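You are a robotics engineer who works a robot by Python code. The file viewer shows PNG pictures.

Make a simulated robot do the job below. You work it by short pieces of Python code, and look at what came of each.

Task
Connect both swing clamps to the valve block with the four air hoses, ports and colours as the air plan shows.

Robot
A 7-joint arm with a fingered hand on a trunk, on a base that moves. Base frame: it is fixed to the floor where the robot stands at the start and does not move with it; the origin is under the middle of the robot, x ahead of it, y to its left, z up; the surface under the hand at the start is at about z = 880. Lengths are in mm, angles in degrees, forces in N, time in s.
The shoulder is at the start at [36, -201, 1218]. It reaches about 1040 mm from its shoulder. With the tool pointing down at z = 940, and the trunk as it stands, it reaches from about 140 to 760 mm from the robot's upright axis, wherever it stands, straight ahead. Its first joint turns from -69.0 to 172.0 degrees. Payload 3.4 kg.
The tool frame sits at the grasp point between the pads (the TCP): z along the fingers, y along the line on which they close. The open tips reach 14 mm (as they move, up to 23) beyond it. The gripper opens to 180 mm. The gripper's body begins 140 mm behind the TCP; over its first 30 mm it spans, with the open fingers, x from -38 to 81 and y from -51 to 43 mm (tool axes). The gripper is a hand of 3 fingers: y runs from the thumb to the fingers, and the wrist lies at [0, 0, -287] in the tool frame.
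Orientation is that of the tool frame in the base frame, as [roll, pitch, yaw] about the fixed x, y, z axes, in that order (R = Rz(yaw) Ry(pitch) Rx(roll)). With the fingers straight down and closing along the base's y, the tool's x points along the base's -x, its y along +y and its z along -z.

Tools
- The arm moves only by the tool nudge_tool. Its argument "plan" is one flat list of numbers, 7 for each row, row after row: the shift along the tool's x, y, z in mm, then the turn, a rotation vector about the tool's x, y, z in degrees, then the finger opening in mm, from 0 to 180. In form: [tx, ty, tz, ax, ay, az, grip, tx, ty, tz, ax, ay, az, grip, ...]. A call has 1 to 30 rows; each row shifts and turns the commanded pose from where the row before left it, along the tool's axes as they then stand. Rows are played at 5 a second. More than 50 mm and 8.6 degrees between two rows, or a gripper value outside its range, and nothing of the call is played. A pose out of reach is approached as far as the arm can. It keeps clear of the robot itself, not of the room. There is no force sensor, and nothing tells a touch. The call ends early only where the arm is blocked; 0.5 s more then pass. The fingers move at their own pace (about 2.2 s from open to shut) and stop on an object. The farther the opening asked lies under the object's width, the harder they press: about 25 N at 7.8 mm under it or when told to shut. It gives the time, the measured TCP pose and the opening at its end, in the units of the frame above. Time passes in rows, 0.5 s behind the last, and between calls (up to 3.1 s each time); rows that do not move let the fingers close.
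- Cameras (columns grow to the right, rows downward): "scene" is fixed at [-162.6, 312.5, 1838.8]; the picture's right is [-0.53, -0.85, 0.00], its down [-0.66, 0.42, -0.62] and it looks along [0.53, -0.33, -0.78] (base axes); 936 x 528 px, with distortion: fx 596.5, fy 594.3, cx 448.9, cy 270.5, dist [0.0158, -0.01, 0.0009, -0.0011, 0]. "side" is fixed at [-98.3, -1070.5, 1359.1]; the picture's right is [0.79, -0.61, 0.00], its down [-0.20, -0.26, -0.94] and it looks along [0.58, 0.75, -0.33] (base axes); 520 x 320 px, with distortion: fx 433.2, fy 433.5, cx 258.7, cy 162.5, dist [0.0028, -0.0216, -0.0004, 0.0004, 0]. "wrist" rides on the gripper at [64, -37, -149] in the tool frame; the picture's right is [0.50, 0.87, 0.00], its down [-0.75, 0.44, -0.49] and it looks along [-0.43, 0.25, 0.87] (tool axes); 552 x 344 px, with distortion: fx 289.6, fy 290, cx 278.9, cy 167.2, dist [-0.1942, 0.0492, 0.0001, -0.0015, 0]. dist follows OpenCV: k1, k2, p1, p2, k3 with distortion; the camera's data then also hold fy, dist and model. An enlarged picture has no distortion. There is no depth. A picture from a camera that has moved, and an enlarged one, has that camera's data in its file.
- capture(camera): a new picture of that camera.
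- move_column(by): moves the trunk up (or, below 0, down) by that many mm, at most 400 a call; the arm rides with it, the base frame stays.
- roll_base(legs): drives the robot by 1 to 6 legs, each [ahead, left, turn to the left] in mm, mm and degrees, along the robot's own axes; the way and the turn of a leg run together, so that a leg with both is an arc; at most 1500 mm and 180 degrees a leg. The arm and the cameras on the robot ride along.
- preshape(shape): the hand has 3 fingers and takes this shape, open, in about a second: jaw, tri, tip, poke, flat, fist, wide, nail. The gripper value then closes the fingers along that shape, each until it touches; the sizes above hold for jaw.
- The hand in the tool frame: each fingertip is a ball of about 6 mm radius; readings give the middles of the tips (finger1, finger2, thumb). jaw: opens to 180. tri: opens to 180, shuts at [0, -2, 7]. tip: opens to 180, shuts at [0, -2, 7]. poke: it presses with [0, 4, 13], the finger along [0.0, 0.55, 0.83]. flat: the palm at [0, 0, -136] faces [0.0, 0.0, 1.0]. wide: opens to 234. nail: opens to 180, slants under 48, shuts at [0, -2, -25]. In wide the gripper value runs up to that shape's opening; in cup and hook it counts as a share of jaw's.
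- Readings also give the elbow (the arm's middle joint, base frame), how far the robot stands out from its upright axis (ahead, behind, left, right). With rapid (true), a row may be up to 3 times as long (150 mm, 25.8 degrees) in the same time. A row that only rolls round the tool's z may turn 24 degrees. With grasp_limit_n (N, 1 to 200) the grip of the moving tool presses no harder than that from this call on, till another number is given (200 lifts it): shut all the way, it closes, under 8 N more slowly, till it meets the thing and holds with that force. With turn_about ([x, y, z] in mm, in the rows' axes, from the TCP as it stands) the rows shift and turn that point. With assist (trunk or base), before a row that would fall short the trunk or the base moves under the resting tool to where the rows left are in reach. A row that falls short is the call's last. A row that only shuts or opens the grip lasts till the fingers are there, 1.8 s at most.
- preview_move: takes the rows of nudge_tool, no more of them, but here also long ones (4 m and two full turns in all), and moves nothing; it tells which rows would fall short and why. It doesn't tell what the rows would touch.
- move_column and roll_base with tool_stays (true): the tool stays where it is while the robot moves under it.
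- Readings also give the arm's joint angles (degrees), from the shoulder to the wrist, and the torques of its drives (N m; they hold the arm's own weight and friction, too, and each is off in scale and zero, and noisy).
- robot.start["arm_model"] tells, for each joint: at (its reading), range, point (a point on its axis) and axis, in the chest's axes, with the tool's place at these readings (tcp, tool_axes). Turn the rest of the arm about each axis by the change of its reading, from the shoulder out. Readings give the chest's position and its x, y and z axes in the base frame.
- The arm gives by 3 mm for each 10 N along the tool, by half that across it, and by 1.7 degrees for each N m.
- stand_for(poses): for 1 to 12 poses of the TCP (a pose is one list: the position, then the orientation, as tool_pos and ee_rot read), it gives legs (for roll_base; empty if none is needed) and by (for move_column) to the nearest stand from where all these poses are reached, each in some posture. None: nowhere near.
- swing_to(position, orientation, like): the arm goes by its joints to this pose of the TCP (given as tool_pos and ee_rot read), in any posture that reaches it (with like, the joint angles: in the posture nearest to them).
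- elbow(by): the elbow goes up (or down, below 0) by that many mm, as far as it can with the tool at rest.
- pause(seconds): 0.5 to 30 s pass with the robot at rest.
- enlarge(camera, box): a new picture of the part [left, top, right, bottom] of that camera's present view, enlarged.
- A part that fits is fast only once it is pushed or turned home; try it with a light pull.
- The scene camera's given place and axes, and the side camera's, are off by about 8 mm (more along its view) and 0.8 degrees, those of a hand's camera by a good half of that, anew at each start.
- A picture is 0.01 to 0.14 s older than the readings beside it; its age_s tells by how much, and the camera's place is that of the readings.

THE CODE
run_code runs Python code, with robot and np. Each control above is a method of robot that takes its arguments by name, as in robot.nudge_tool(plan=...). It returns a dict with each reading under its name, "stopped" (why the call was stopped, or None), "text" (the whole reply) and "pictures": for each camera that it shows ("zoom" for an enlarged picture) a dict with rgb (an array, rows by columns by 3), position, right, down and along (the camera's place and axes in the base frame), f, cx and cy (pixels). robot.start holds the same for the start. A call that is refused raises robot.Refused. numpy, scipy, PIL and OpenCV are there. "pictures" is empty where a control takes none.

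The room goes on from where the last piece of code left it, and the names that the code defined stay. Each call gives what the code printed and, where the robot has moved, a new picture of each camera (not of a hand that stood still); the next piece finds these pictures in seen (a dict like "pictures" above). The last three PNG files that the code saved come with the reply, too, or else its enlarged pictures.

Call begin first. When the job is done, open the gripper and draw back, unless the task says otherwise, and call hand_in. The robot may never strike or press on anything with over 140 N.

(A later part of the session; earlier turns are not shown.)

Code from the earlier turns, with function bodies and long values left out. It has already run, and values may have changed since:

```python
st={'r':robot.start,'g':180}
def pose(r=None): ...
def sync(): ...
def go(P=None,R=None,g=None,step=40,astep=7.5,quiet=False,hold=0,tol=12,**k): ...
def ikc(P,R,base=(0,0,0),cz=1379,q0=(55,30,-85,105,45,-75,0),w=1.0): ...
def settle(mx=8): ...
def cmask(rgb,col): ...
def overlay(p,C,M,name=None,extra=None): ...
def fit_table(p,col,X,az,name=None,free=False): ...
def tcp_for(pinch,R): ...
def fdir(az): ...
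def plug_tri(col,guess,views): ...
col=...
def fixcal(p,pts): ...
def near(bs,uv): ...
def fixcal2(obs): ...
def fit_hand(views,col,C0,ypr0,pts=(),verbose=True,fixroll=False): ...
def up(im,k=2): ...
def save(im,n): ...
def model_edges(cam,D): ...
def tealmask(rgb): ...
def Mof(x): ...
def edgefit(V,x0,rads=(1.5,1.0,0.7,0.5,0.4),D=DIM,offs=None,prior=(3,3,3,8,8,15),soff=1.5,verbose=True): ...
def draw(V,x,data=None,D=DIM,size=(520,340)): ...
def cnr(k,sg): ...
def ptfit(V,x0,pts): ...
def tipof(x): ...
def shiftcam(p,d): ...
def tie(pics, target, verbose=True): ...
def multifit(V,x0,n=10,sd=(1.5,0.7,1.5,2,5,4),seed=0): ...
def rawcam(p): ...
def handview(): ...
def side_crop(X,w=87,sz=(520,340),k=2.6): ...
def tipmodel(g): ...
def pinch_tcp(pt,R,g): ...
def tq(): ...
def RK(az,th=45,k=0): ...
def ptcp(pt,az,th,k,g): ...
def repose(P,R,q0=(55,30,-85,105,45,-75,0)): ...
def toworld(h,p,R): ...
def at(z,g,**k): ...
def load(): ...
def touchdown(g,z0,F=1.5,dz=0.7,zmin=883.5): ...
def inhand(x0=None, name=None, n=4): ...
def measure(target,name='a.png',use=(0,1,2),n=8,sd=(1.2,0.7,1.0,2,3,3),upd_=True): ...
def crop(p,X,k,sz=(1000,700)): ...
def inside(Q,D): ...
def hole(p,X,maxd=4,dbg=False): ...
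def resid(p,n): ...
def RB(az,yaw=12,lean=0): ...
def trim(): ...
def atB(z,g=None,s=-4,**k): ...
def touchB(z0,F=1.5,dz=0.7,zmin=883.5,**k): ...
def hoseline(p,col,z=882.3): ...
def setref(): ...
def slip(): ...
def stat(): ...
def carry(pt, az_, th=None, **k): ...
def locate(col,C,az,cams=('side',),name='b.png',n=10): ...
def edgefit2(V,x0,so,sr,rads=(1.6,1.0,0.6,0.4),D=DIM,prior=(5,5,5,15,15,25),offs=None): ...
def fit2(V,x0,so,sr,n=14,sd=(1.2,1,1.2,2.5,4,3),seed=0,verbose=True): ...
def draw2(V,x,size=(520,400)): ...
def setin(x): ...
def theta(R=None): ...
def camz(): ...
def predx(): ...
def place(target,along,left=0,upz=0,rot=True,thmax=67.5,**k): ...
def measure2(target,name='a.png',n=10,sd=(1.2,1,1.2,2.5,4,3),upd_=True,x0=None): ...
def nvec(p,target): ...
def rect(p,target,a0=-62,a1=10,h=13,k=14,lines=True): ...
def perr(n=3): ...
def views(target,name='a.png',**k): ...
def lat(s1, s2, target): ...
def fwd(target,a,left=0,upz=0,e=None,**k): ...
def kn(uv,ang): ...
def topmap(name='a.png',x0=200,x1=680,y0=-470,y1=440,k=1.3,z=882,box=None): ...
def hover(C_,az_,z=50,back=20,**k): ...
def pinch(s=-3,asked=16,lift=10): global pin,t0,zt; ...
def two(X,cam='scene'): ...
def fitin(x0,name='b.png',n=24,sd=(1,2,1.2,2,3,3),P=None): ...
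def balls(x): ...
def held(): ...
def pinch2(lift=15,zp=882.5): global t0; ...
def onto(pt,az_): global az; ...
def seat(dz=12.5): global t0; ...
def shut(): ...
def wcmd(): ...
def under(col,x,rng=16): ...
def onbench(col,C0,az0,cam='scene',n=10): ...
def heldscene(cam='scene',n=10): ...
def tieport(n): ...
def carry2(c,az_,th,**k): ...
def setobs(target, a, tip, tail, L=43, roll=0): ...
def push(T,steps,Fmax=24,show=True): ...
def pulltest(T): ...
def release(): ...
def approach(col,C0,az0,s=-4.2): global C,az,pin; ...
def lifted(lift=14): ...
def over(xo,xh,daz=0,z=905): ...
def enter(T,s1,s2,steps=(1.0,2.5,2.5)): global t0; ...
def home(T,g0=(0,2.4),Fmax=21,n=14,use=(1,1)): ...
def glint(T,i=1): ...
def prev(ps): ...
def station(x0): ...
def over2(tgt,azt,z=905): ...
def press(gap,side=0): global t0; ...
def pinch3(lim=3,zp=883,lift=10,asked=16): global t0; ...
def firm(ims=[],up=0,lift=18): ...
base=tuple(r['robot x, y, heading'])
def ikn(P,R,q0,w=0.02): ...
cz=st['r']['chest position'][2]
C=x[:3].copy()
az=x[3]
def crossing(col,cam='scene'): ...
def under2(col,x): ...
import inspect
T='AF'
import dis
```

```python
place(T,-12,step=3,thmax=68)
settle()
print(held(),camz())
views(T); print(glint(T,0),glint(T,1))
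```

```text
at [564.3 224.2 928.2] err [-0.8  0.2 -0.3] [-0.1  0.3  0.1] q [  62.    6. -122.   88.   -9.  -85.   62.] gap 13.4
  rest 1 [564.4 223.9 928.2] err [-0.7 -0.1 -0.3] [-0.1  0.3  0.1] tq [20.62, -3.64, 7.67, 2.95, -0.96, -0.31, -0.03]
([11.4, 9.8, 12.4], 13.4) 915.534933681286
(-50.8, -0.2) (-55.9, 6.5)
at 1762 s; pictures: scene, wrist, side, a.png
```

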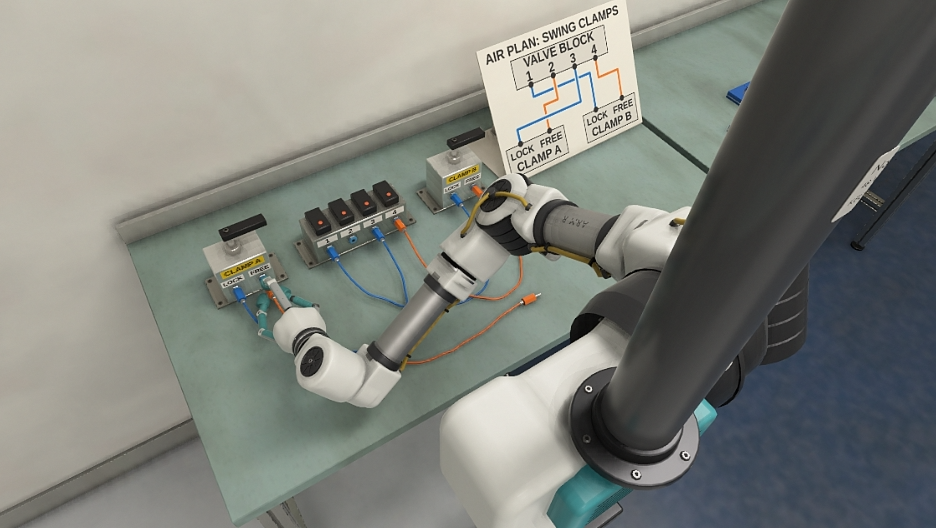

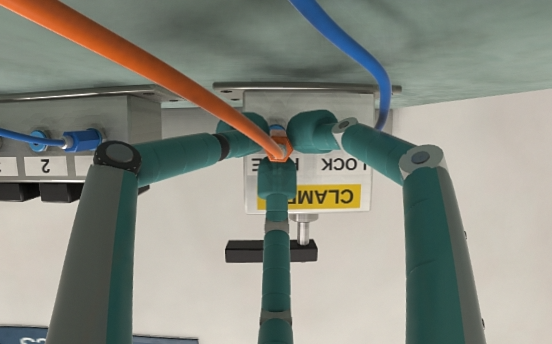

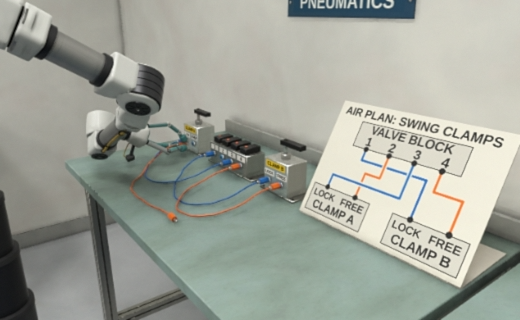

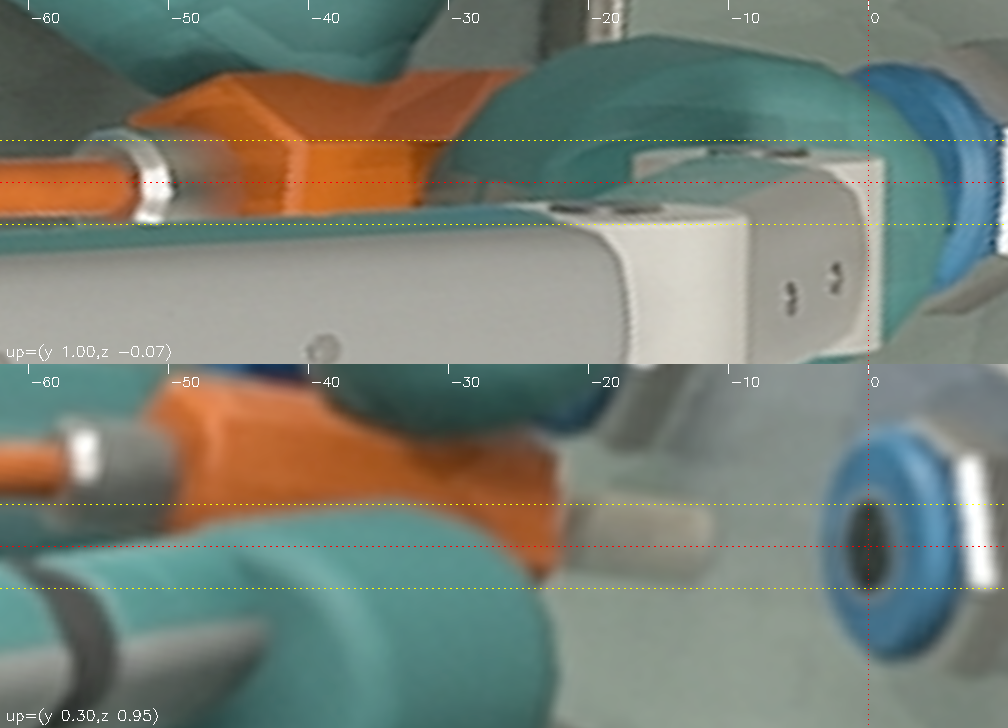

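```python
x=setobs(T,-11.6,(0.2,0.0),(-0.3,5.3))
place(T,-9,step=3,thmax=69.5)
place(T,-4,step=1.5,rot=False)
settle()
print(held(),camz())
views(T); print(glint(T,0),glint(T,1))
```

```text
tip [-11.6   0.2  -0.1] yaw err 0.1 nose down 7.4
at [566.5 224.  926.6] err [-1.   0.2 -1.1] [-0.4  0.3 -0. ] q [  62.    6. -123.   86.  -10.  -85.   63.] gap 13.4
at [571.8 224.3 926.6] err [-0.7  0.6 -1.1] [-0.4  0.2  0.2] q [  62.    5. -123.   85.  -10.  -84.   63.] gap 13.4
  rest 1 [571.9 224.2 926.8] err [-0.6  0.5 -0.9] [-0.4  0.2  0.2] tq [20.88, -3.57, 7.52, 2.56, -0.89, -0.31, -0.01]
([11.4, 9.8, 12.4], 13.4) 910.3945387558513
(-44.0, 0.3) (-48.6, 6.5)
at 1768 s; pictures: scene, wrist, side, a.png
```

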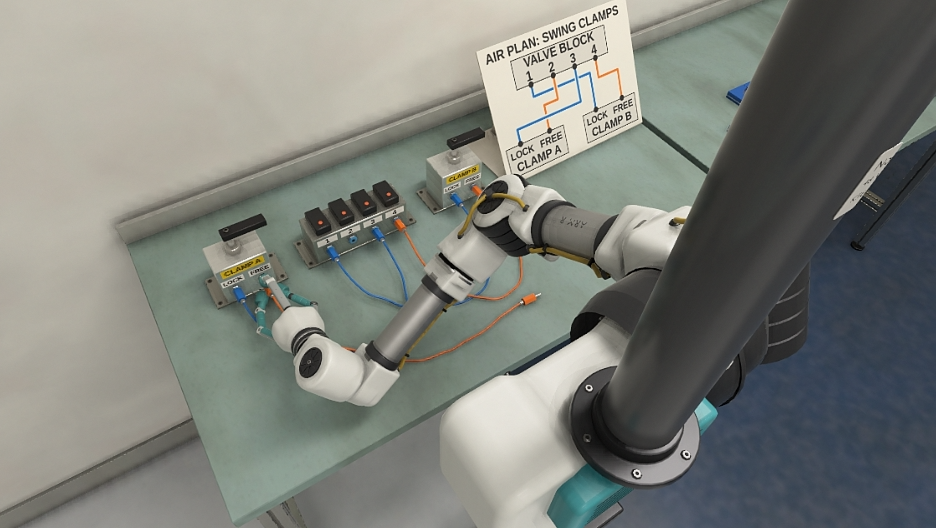

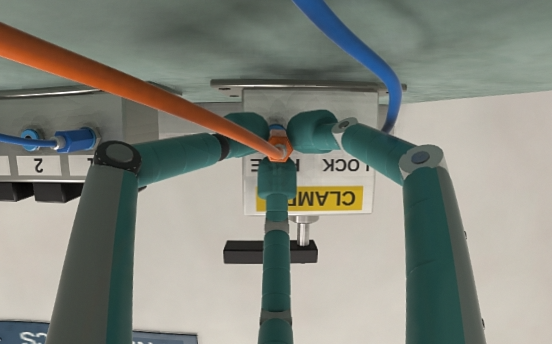

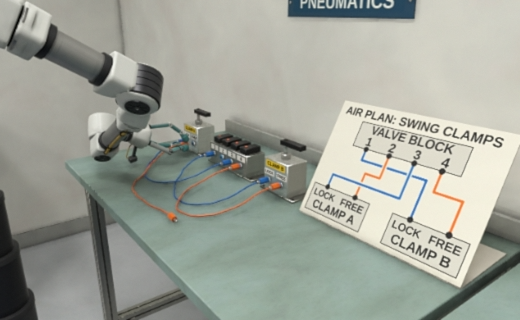

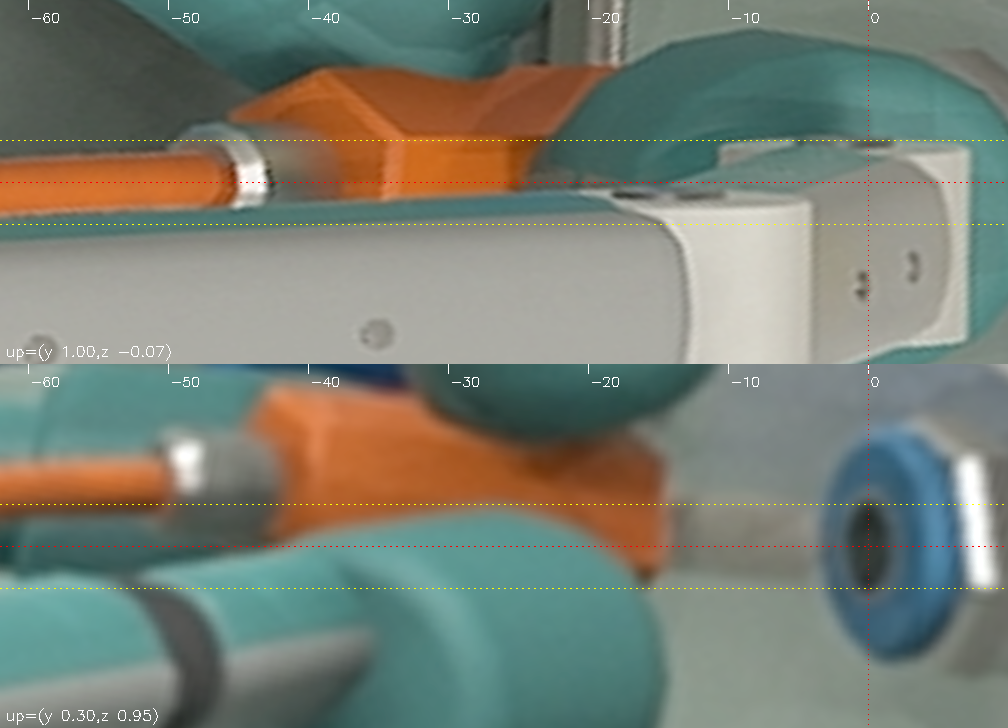

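```python
enter(T,-0.4,0.0,steps=(1.5,2.5,2.5))
```

```text
(-42.2, -0.2) (-47.0, 6.5)
[ 0.5 -0.1  0.1] ([11.4, 9.8, 12.4], 13.4) (-39.2, 0.0) (-44.1, 6.5)
[-0.3 -0.2  0. ] ([11.4, 9.8, 12.4], 13.4) (-37.7, -0.1) (-42.5, 6.5)
at 1772 s; pictures: scene, wrist, side, a.png
```

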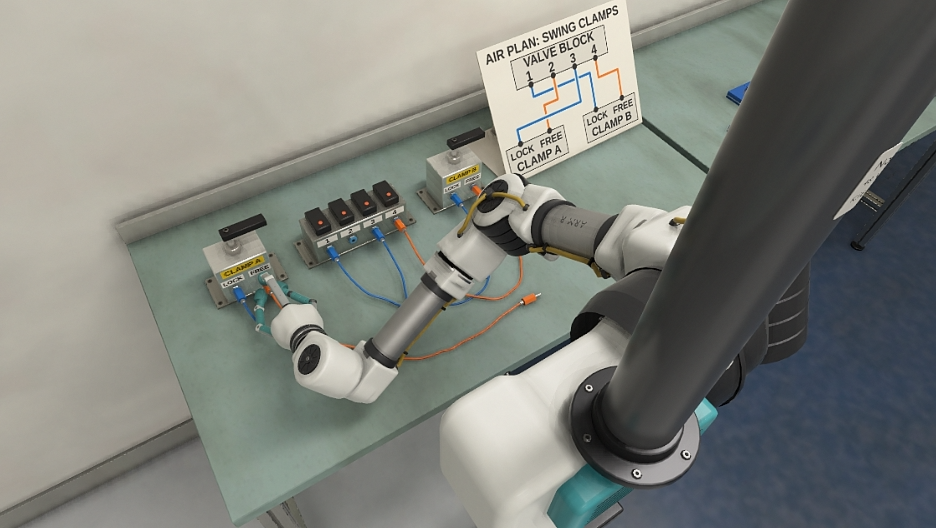

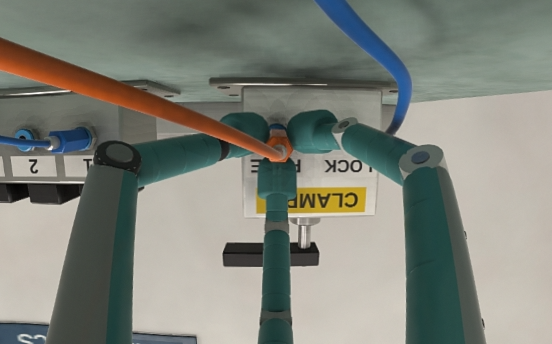

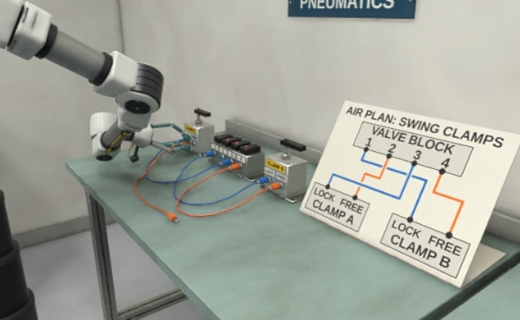

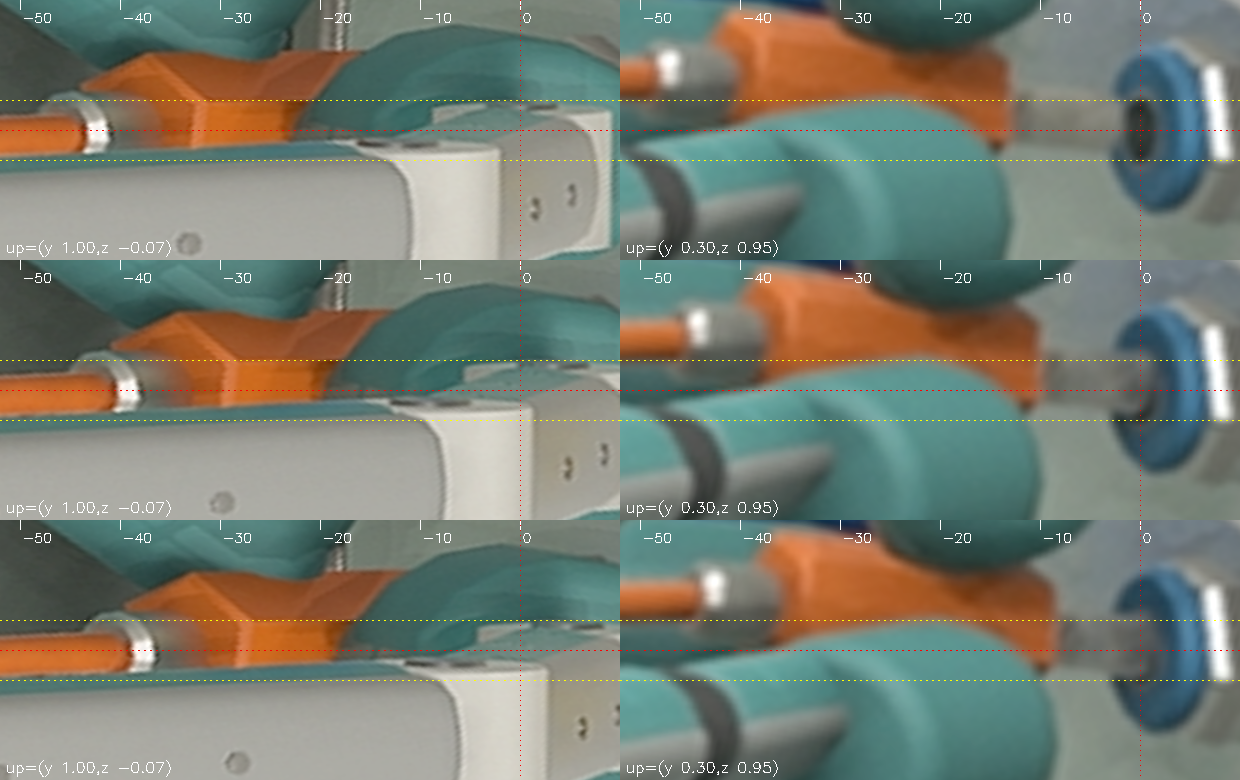

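```python
home(T,g0=(0,2.5))
```

```text
0 [-0.  -0.2 -0.7] [-1.8 -0.3  1.5] 14.2 (-37.0, 0.7) (-42.2, 6.5)
1 [-0.  -0.3 -0.6] [-3.5 -0.   1.9] 14.1 (-36.2, 0.4) (-41.1, 6.5)
2 [-0.  -0.2 -0.7] [-6.3  0.6  2.4] 14.2 (-35.8, 0.1) (-40.1, 6.5)
3 [-0.  -0.1 -0.7] [-7.7  0.1  3.1] 14.3 (-34.3, 0.2) (-37.8, 4.7)
4 [-0.  -0.1 -0.7] [-9.6 -0.1  4. ] 14.2 (-34.5, 0.2) (-37.3, 3.9)
5 [-0.  -0.1 -0.5] [-10.1  -1.2   5.1] 14.2 (-34.2, 0.9) (-37.1, 3.7)
6 [-0.  -0.3 -0.3] [-13.3  -1.2   5.7] 14.2 (-33.4, 1.1) (-36.4, 3.6)
7 [-0. -0. -0.] [-14.8  -1.3   6.3] 14.3 (-33.0, 1.0) (-35.8, 3.5)
8 [-0. -0. -0.] [-11.6  -1.1   4.7] 14.5 (-29.3, 0.6) (-32.0, 3.3)
9 [-0. -0. -0.] [-16.1  -1.7   5.1] 15.0 (-29.4, 0.3) (-31.6, 3.1)
10 [-0. -0. -0.] [-17.5  -2.7   6.4] 15.6 (-29.6, 0.4) (-31.7, 2.8)
at 1786 s; pictures: scene, wrist, side, a.png
```

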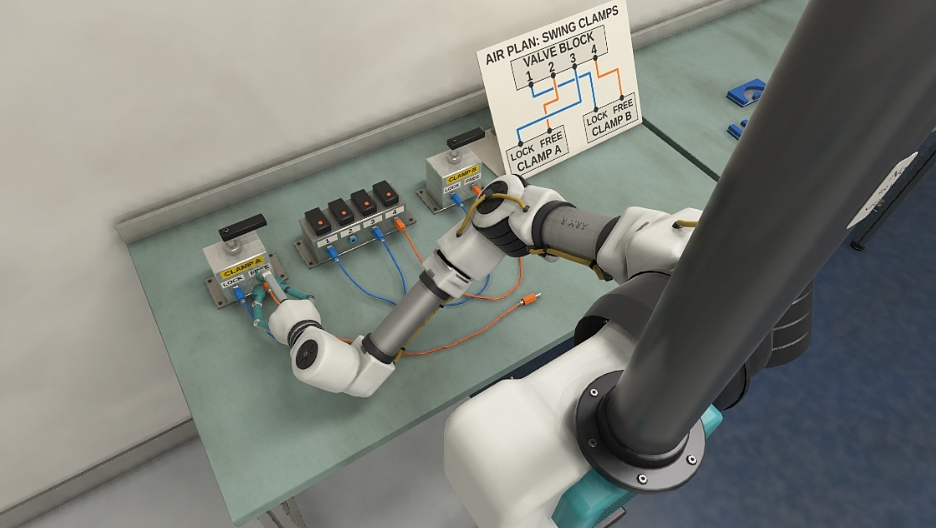

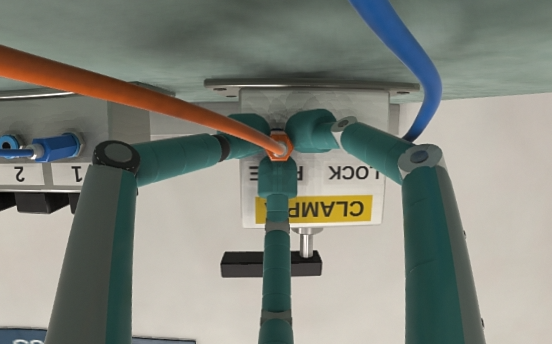

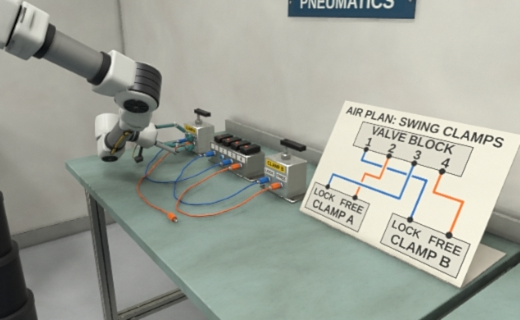

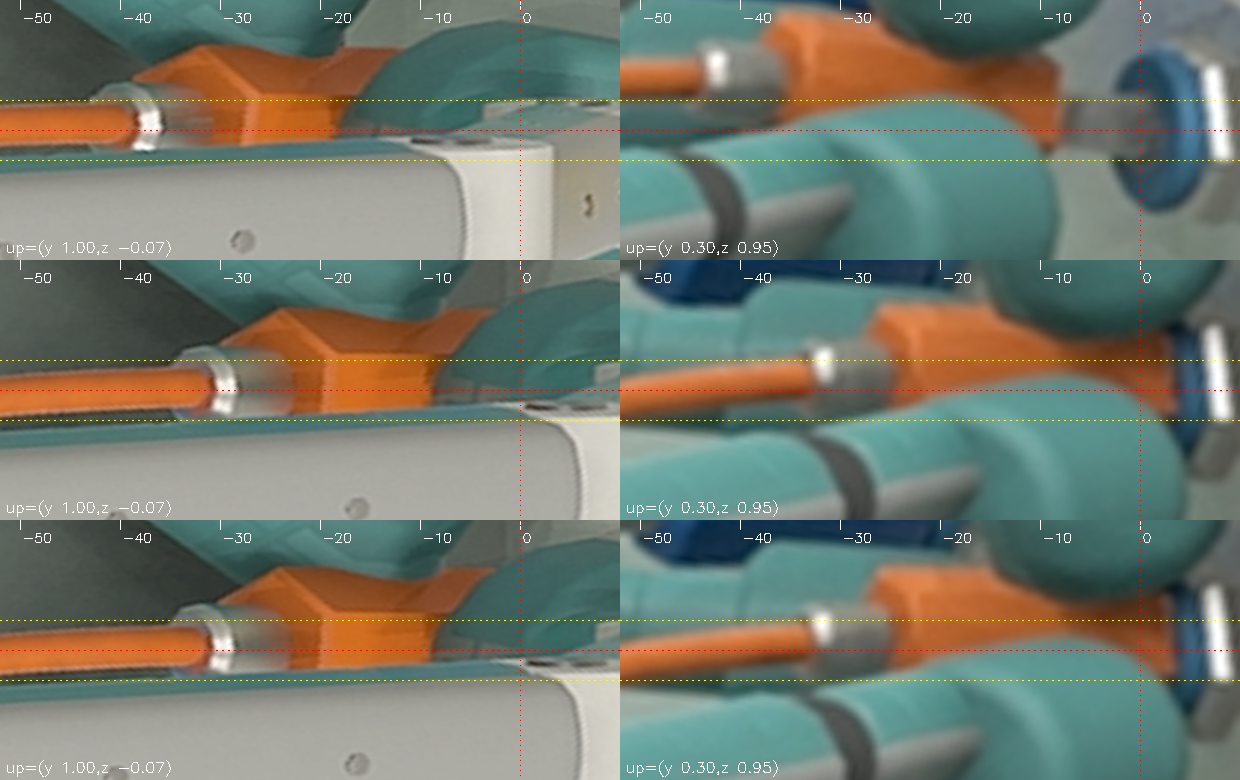

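```python
g=pulltest(T); print(g); print(st['r']['robot x, y, heading'], st['r']['chest position'], camz())
```

```text
pull [6.6 4.5 0.5] (-29.5, -0.8) (-31.2, 2.8)
-31.2
[-59.4, 104.8, -0.4] [-52.3, 103.6, 1383.5] 907.8251913676738
at 1790 s; pictures: scene, wrist, side, 2724_zoom.png, 2726_zoom.png
```

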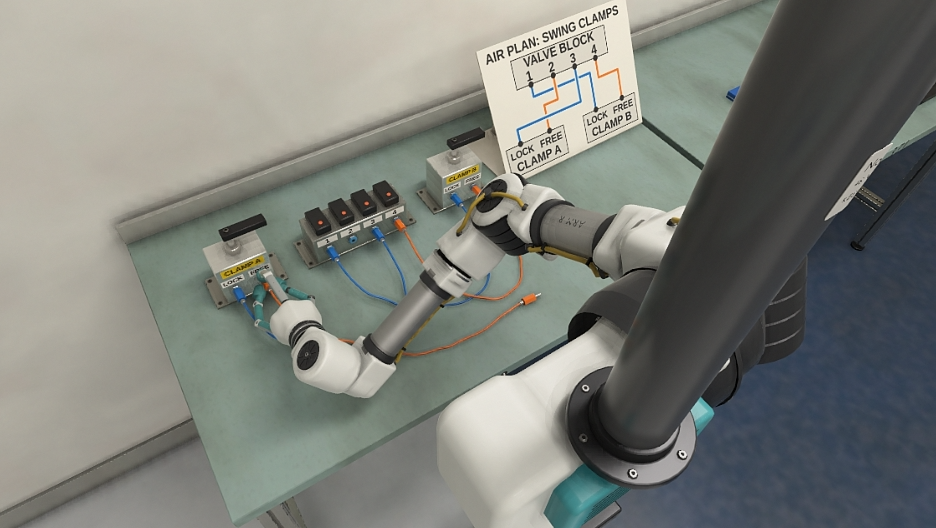

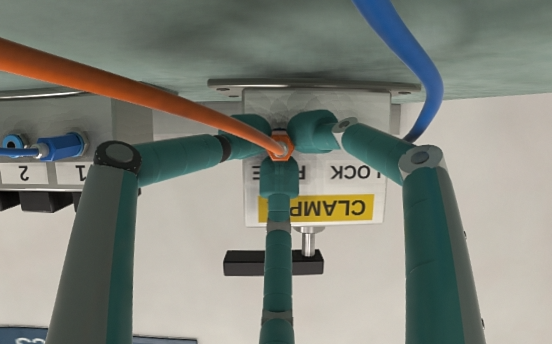

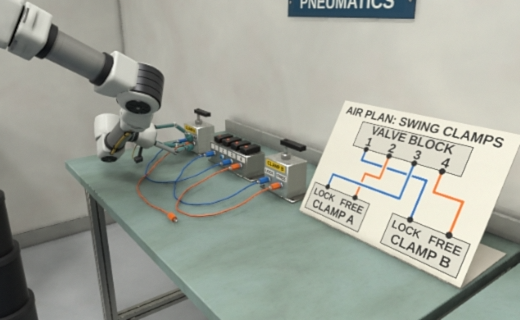

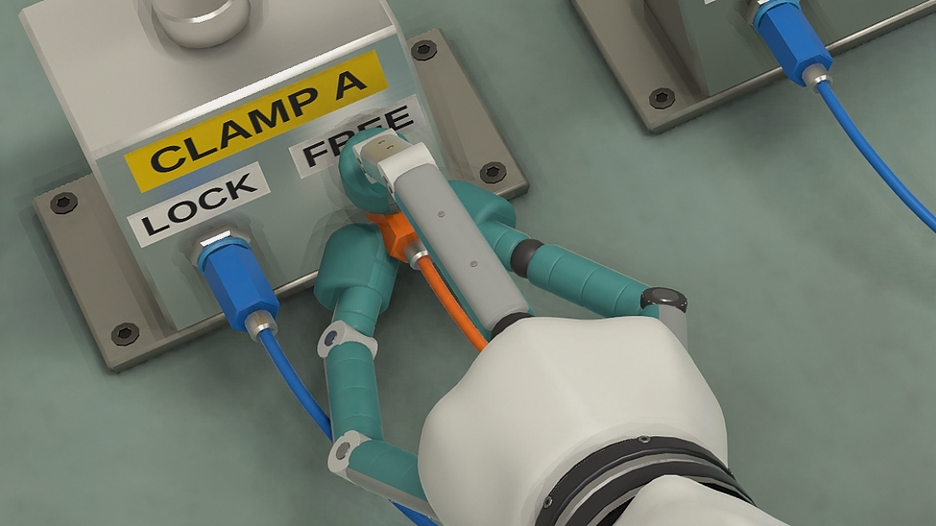

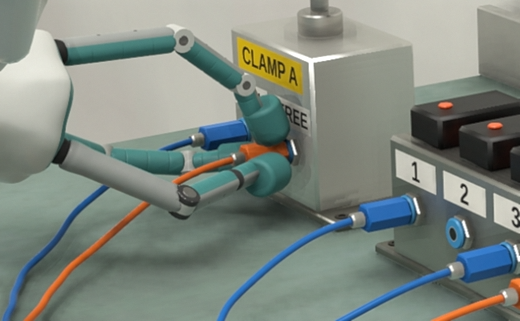

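```python
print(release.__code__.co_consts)
release()
print(pose()[0], st['r']['joint angles'], st['r']['elbow'], st['g'])
topmap('a.png',box=[180,160,700,500])
```

```text
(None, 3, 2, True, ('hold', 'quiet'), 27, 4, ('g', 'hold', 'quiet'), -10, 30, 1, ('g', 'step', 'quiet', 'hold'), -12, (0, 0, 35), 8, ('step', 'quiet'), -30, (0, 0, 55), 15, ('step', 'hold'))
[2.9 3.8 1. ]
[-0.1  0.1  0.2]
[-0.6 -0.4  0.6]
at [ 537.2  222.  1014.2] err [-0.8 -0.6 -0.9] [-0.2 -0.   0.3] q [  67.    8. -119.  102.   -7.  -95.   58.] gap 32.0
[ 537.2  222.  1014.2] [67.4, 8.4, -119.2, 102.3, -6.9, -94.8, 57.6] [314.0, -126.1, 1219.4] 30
at 1799 s; pictures: scene, wrist, side, a.png
```

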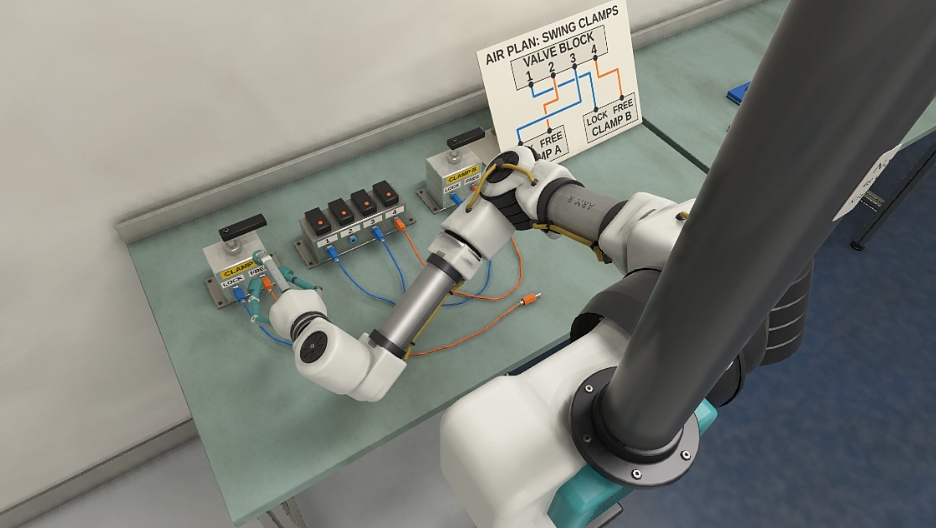

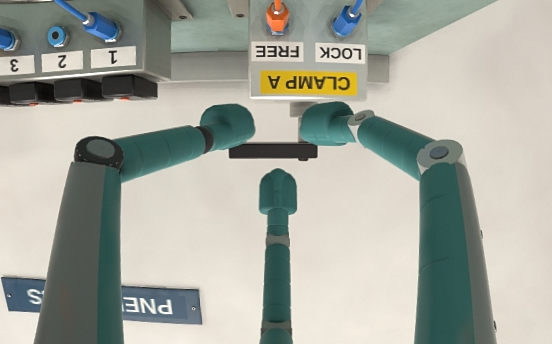

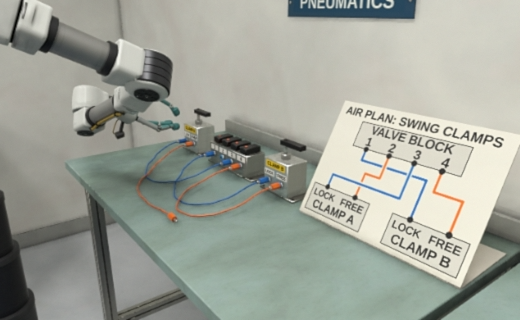

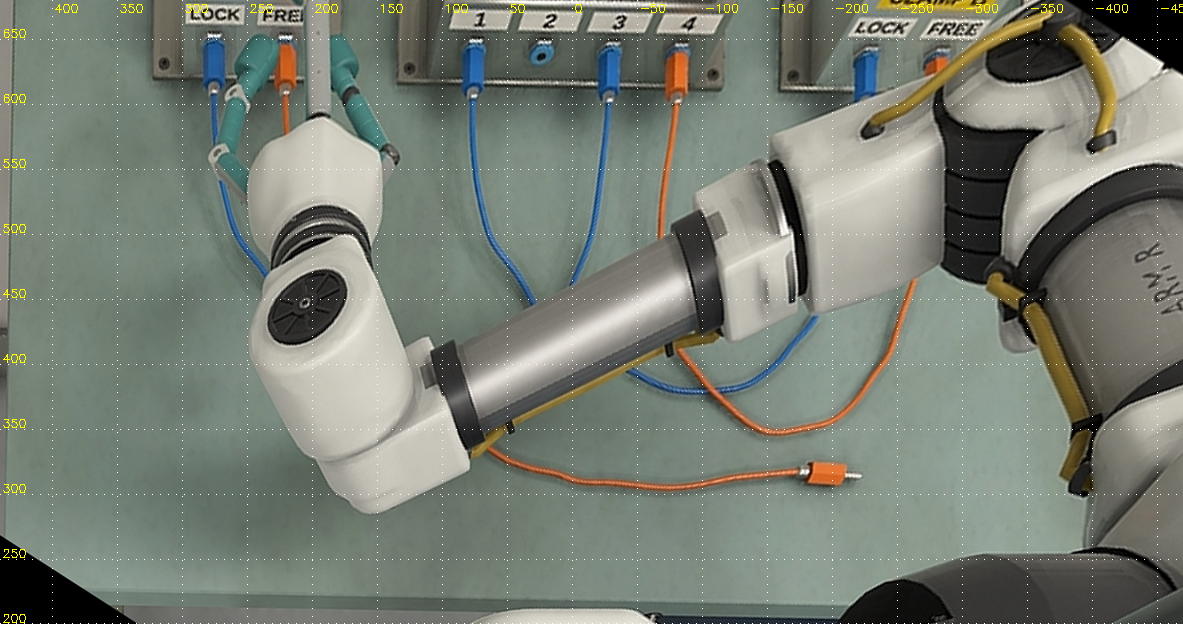

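```python
print(base,cz)
for P,a,th in [([316,-196,900],-92,45),([316,-196,895],-92,58),([362,-197,895],-85,58),([347,-152,895],-60,58),([352,-178,895],-35,58),([316,-196,895],-85,58)]:
    for q0 in [(55,80,-122,110,0,-90,60),(40,100,-100,110,0,-90,60),(80,60,-122,125,0,-70,40)]:
        print(P,a,th,ikc(P,RK(a,th,1),base=base,cz=cz,q0=q0))
```

```text
(-59.4, 104.9, -0.4) 1383.1
[316, -196, 900] -92 45 ([81, 34, -130, 122, 65, -102, 131], 0.0, 13)
[316, -196, 900] -92 45 ([81, 34, -130, 122, 65, -102, 131], 0.0, 13)
[316, -196, 900] -92 45 ([81, 34, -130, 122, 65, -102, 131], 0.0, 13)
[316, -196, 895] -92 58 ([81, 21, -138, 114, 74, -105, 137], 0.0, 9)
[316, -196, 895] -92 58 ([81, 21, -138, 114, 74, -105, 137], 0.0, 9)
[316, -196, 895] -92 58 ([81, 21, -138, 114, 74, -105, 137], 0.0, 9)
[362, -197, 895] -85 58 ([81, 21, -137, 111, 66, -106, 128], 0.0, 9)
[362, -197, 895] -85 58 ([81, 21, -137, 111, 66, -106, 128], 0.0, 9)
[362, -197, 895] -85 58 ([81, 21, -137, 111, 66, -106, 128], 0.0, 9)
[347, -152, 895] -60 58 ([-14, -1, -29, 105, -65, -89, 26], 0.0, 22)
[347, -152, 895] -60 58 ([-14, -1, -29, 105, -65, -89, 26], 0.0, 22)
[347, -152, 895] -60 58 ([77, 20, -143, 123, 45, -112, 125], 0.0, 3)
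[352, -178, 895] -35 58 ([-14, 34, -45, 119, -46, -84, 33], 0.0, 25)
[352, -178, 895] -35 58 ([-14, 34, -45, 119, -46, -84, 33], 0.0, 25)
[352, -178, 895] -35 58 ([-13, 35, -47, 119, -45, -86, 35], 0.0, 25)
[316, -196, 895] -85 58 ([81, 21, -139, 117, 68, -106, 136], 0.0, 8)
[316, -196, 895] -85 58 ([81, 21, -139, 117, 68, -106, 136], 0.0, 8)
[316, -196, 895] -85 58 ([81, 21, -139, 117, 68, -106, 136], 0.0, 8)
at 1799 s; pictures: none, as the robot has not moved
```

```python
for P,a,th in [([510,170,1030],0,48),([500,0,1020],-15,42),([470,-140,1010],-40,40)]:
    go(P,RK(a,th,1),g=30,step=25,astep=5)
    print(st['r']['elbow'])
```

```text
at [ 509.1  169.6 1028.7] err [-0.9 -0.4 -1.3] [-0.2 -0.1  0.3] q [  71.   18. -107.  119.   17.  -94.   48.] gap 32.0
[314.2, -187.7, 1255.0]
at [ 500.1   -0.2 1020.1] err [ 0.1 -0.2  0.1] [-0.  0.  0.] q [  70.   37. -104.  128.   22.  -96.   51.] gap 32.0
[263.5, -306.1, 1268.1]
at [ 468.8 -143.2 1009.9] err [-1.2 -3.2 -0.1] [-0.1  0.  -0. ] q [  67.   49. -100.  131.   28. -104.   64.] gap 32.0
[215.5, -366.5, 1271.5]
at 1806 s; pictures: scene, wrist, side
```

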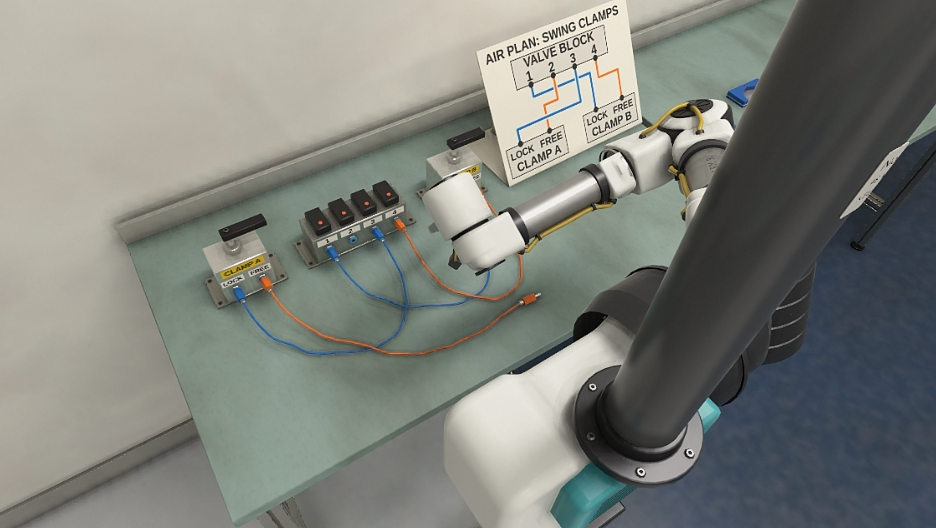

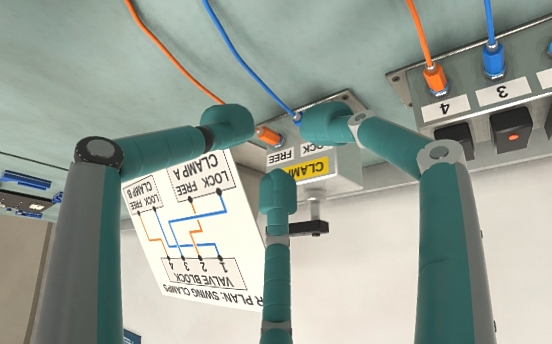

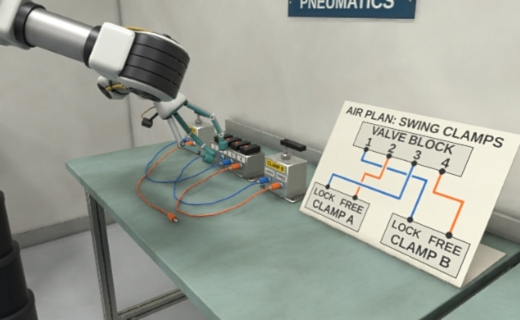

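```python
xs=onbench('orange',[314,-195,886.7],-92,'scene'); xd=onbench('orange',[314,-195,886.7],-92,'side')
print(xs,xd)
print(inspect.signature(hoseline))
topmap('a.png',x0=260,x1=460,y0=-280,y1=-40,k=4,z=882.5,box=[440,230,596,318])
```

```text
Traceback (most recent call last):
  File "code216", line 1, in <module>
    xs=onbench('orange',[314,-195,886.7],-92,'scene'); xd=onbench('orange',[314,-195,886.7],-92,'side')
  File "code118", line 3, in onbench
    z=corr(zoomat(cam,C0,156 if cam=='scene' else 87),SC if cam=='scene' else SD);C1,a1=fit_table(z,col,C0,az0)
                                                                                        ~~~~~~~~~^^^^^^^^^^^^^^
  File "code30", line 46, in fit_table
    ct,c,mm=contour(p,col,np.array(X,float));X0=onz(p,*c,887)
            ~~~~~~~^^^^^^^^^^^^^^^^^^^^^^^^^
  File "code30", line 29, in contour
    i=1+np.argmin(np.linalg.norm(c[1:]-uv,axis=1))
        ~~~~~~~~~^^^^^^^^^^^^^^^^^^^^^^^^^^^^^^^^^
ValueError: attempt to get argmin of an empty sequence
at 1806 s; pictures: 2740_zoom.png
```

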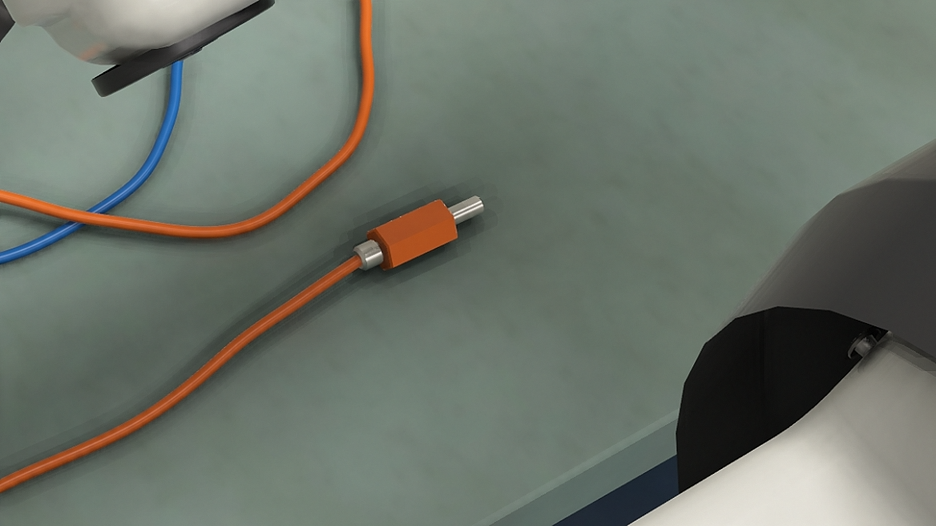

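```python
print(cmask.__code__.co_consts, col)
xs=onbench('o',[314,-195,886.7],-92,'scene'); xd=onbench('o',[314,-195,886.7],-92,'side')
print(xs,xd)
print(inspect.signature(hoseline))
topmap('a.png',x0=260,x1=460,y0=-280,y1=-40,k=4,z=882.5,box=[440,230,596,318])
```

```text
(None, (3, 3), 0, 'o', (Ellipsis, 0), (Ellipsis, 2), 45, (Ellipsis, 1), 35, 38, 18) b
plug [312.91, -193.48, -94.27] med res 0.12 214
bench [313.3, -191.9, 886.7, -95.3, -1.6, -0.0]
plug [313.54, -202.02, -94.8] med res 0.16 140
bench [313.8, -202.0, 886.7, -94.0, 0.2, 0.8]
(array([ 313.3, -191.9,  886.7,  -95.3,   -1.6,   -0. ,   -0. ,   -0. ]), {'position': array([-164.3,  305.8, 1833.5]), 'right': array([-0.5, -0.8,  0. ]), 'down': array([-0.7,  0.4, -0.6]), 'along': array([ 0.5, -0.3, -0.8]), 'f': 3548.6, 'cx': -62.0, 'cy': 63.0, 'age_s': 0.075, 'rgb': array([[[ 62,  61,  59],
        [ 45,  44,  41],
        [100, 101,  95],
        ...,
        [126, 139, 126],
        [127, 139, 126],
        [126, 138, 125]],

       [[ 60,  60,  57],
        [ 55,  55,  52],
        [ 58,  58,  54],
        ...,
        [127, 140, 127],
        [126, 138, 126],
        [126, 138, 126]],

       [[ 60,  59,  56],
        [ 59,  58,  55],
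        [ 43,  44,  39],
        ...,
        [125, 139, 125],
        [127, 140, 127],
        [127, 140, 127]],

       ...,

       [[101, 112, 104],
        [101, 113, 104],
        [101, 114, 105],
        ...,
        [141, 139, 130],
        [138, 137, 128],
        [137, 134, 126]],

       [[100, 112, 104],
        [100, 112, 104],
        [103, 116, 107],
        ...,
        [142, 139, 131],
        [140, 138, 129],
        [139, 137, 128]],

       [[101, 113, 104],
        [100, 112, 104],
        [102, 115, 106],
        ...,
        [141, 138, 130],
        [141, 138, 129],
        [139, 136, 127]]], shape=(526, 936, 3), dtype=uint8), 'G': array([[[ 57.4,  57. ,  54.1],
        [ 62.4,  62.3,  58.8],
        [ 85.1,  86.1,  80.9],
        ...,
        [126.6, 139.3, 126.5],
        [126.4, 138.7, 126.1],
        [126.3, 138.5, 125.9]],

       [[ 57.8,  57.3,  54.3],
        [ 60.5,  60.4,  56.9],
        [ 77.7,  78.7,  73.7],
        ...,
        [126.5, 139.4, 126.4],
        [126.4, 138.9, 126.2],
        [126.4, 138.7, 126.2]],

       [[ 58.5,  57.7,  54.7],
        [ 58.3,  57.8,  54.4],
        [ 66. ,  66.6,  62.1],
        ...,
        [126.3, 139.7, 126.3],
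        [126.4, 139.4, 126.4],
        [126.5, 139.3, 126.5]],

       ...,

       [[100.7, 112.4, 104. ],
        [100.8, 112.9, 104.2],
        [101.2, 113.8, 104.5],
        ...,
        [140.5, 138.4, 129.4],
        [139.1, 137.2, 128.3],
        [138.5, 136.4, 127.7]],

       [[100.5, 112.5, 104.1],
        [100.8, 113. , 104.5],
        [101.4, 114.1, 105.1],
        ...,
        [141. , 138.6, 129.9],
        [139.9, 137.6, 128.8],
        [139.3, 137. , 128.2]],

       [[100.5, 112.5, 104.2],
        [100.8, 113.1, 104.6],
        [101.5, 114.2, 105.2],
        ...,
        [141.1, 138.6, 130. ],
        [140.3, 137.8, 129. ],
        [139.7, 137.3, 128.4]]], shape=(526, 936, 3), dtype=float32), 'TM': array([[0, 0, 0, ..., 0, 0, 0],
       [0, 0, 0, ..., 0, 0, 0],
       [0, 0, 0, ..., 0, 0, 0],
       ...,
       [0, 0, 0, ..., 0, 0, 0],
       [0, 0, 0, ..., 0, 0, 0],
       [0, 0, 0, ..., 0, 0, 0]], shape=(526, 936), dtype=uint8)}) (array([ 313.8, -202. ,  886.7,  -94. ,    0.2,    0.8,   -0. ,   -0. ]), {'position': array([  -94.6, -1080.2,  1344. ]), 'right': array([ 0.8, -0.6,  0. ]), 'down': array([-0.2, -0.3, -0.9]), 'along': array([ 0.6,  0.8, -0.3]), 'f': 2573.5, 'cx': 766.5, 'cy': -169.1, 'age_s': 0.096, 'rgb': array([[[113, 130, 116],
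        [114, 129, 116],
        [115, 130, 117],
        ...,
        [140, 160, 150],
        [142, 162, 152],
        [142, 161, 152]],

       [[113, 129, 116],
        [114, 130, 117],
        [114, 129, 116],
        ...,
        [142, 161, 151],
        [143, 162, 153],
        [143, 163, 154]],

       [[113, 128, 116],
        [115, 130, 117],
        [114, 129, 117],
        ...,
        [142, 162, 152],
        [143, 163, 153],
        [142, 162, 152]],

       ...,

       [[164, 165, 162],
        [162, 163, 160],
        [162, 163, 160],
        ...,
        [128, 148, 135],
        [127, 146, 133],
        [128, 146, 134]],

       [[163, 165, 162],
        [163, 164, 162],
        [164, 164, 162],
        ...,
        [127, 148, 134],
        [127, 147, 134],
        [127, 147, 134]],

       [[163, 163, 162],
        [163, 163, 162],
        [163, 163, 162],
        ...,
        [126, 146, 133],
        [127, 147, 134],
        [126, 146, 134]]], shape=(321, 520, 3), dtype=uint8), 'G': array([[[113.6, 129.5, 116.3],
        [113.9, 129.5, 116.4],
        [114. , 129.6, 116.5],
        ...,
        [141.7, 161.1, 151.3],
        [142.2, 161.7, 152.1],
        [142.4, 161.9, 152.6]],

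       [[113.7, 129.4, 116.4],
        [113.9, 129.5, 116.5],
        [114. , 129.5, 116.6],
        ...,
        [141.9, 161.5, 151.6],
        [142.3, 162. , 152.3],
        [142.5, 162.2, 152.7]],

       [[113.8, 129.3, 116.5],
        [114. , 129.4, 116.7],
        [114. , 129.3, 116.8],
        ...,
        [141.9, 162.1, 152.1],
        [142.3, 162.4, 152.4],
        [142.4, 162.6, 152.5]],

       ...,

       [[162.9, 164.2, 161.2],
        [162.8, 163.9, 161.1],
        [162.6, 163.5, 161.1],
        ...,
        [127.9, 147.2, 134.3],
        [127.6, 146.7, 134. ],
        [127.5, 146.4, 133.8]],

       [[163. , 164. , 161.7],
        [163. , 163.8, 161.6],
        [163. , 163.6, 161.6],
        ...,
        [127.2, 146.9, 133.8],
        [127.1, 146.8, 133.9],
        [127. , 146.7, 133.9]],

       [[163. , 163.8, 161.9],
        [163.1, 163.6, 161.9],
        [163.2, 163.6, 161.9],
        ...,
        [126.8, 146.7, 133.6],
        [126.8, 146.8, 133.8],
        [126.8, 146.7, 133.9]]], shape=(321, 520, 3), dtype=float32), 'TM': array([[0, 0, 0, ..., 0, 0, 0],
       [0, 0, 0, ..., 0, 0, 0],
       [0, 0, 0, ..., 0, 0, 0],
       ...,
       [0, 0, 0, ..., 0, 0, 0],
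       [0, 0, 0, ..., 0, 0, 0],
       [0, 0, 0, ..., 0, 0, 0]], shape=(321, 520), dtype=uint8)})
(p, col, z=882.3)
at 1806 s; pictures: a.png
```

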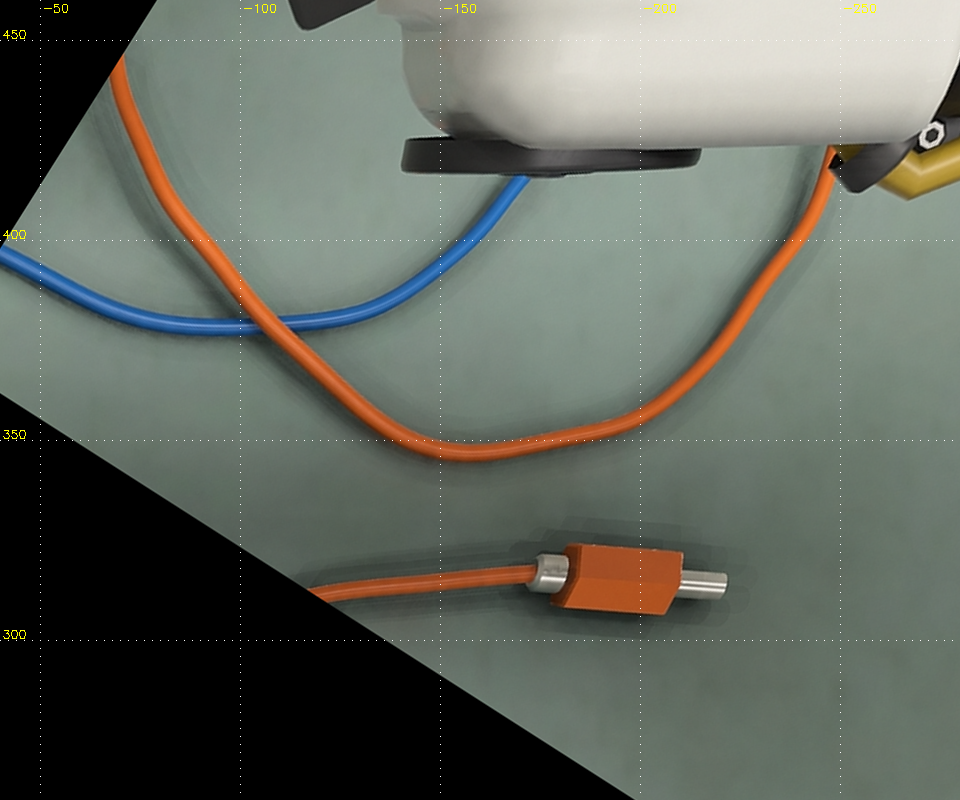

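```python
col='o'
for P,a,th in [([400,-210,1000],-68,42),([330,-185,965],-92,45)]:
    go(P,RK(a,th,1),g=30,step=20,astep=5)
    print(st['r']['elbow'])
```

```text
at [ 401.  -209.9 1002.2] err [1.  0.1 2.2] [-0.   0.2 -0.2] q [  72.   49. -105.  132.   43. -116.   93.] gap 32.0
[218.4, -366.1, 1289.9]
at [ 329.8 -185.2  966.9] err [-0.2 -0.2  1.9] [-0.   0.2 -0.3] q [  82.   37. -119.  128.   70. -113.  129.] gap 32.0
[278.4, -309.0, 1323.1]
at 1811 s; pictures: scene, wrist, side
```

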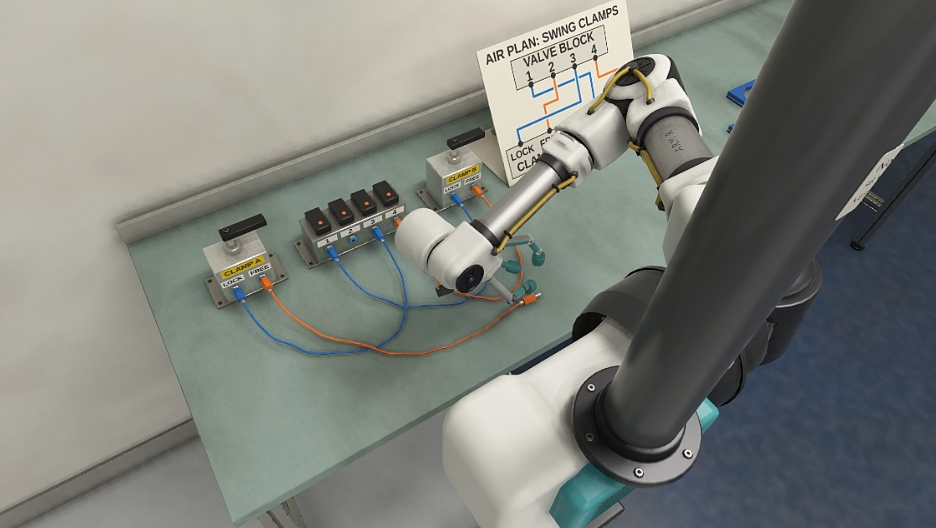

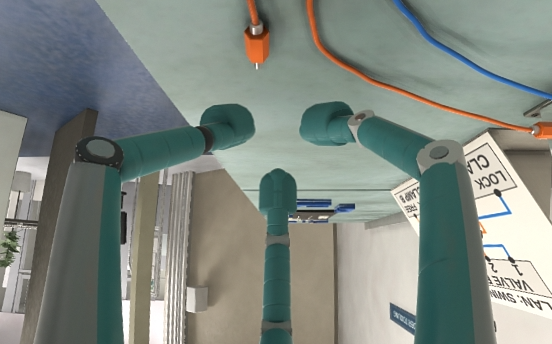

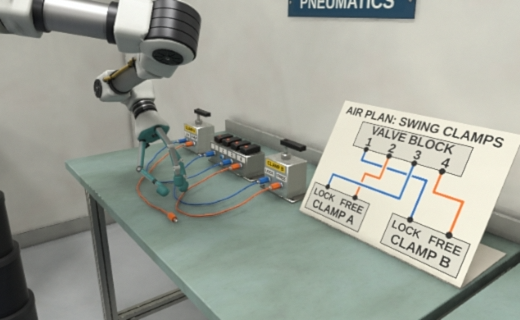

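```python
TH=45
x=approach('o',[313.3,-195,886.7],-94.7)
print(x, C, az, st['r']['joint angles'])
```

```text
at [ 314.3 -178.5  951.6] err [-0.4 -1.   2.6] [-0.   0.2  0. ] q [  84.   36. -121.  128.   74. -111.  134.] gap 32.0
  rest 1 [ 314.5 -178.6  951.4] err [-0.2 -1.1  2.4] [0.  0.2 0.1] tq [19.77, 0.19, 7.41, 2.65, -0.59, -0.39, 0.01]
plug [314.08, -193.78, -94.29] med res 0.05 465
located [314.1, -194.3, 886.6, -94.3, -1.6, -0.2] [155, 155, 155, 155]
  rest 1 [ 316.2 -192.3  902.1] err [ 1.9 -0.8 -0.2] [-0.3 -0.2 -0.2] tq [19.88, 0.37, 6.74, 2.65, -0.58, -0.41, -0.02]
  136 [314.6, -191.8, 886.5, -93.8, -0.9, -0.3]
  136 [314.6, -191.9, 886.5, -93.8, -0.9, -0.3]
  136 [314.6, -191.9, 886.5, -93.8, -0.9, -0.3]
[314.6, -191.8, 886.5, -93.8, -0.9, -0.3] [[-1.6, 15.5, 3.8], [18.8, -0.1, 24.8], [-1.0, -16.0, 4.0]]
[ 314.6 -191.8  886.5  -93.8   -0.9   -0.3] [ 314.6 -191.8  886.5] -93.84816654283703 [81.8, 33.7, -127.8, 122.9, 68.3, -104.4, 133.5]
at 1821 s; pictures: scene, wrist, side, a.png
```

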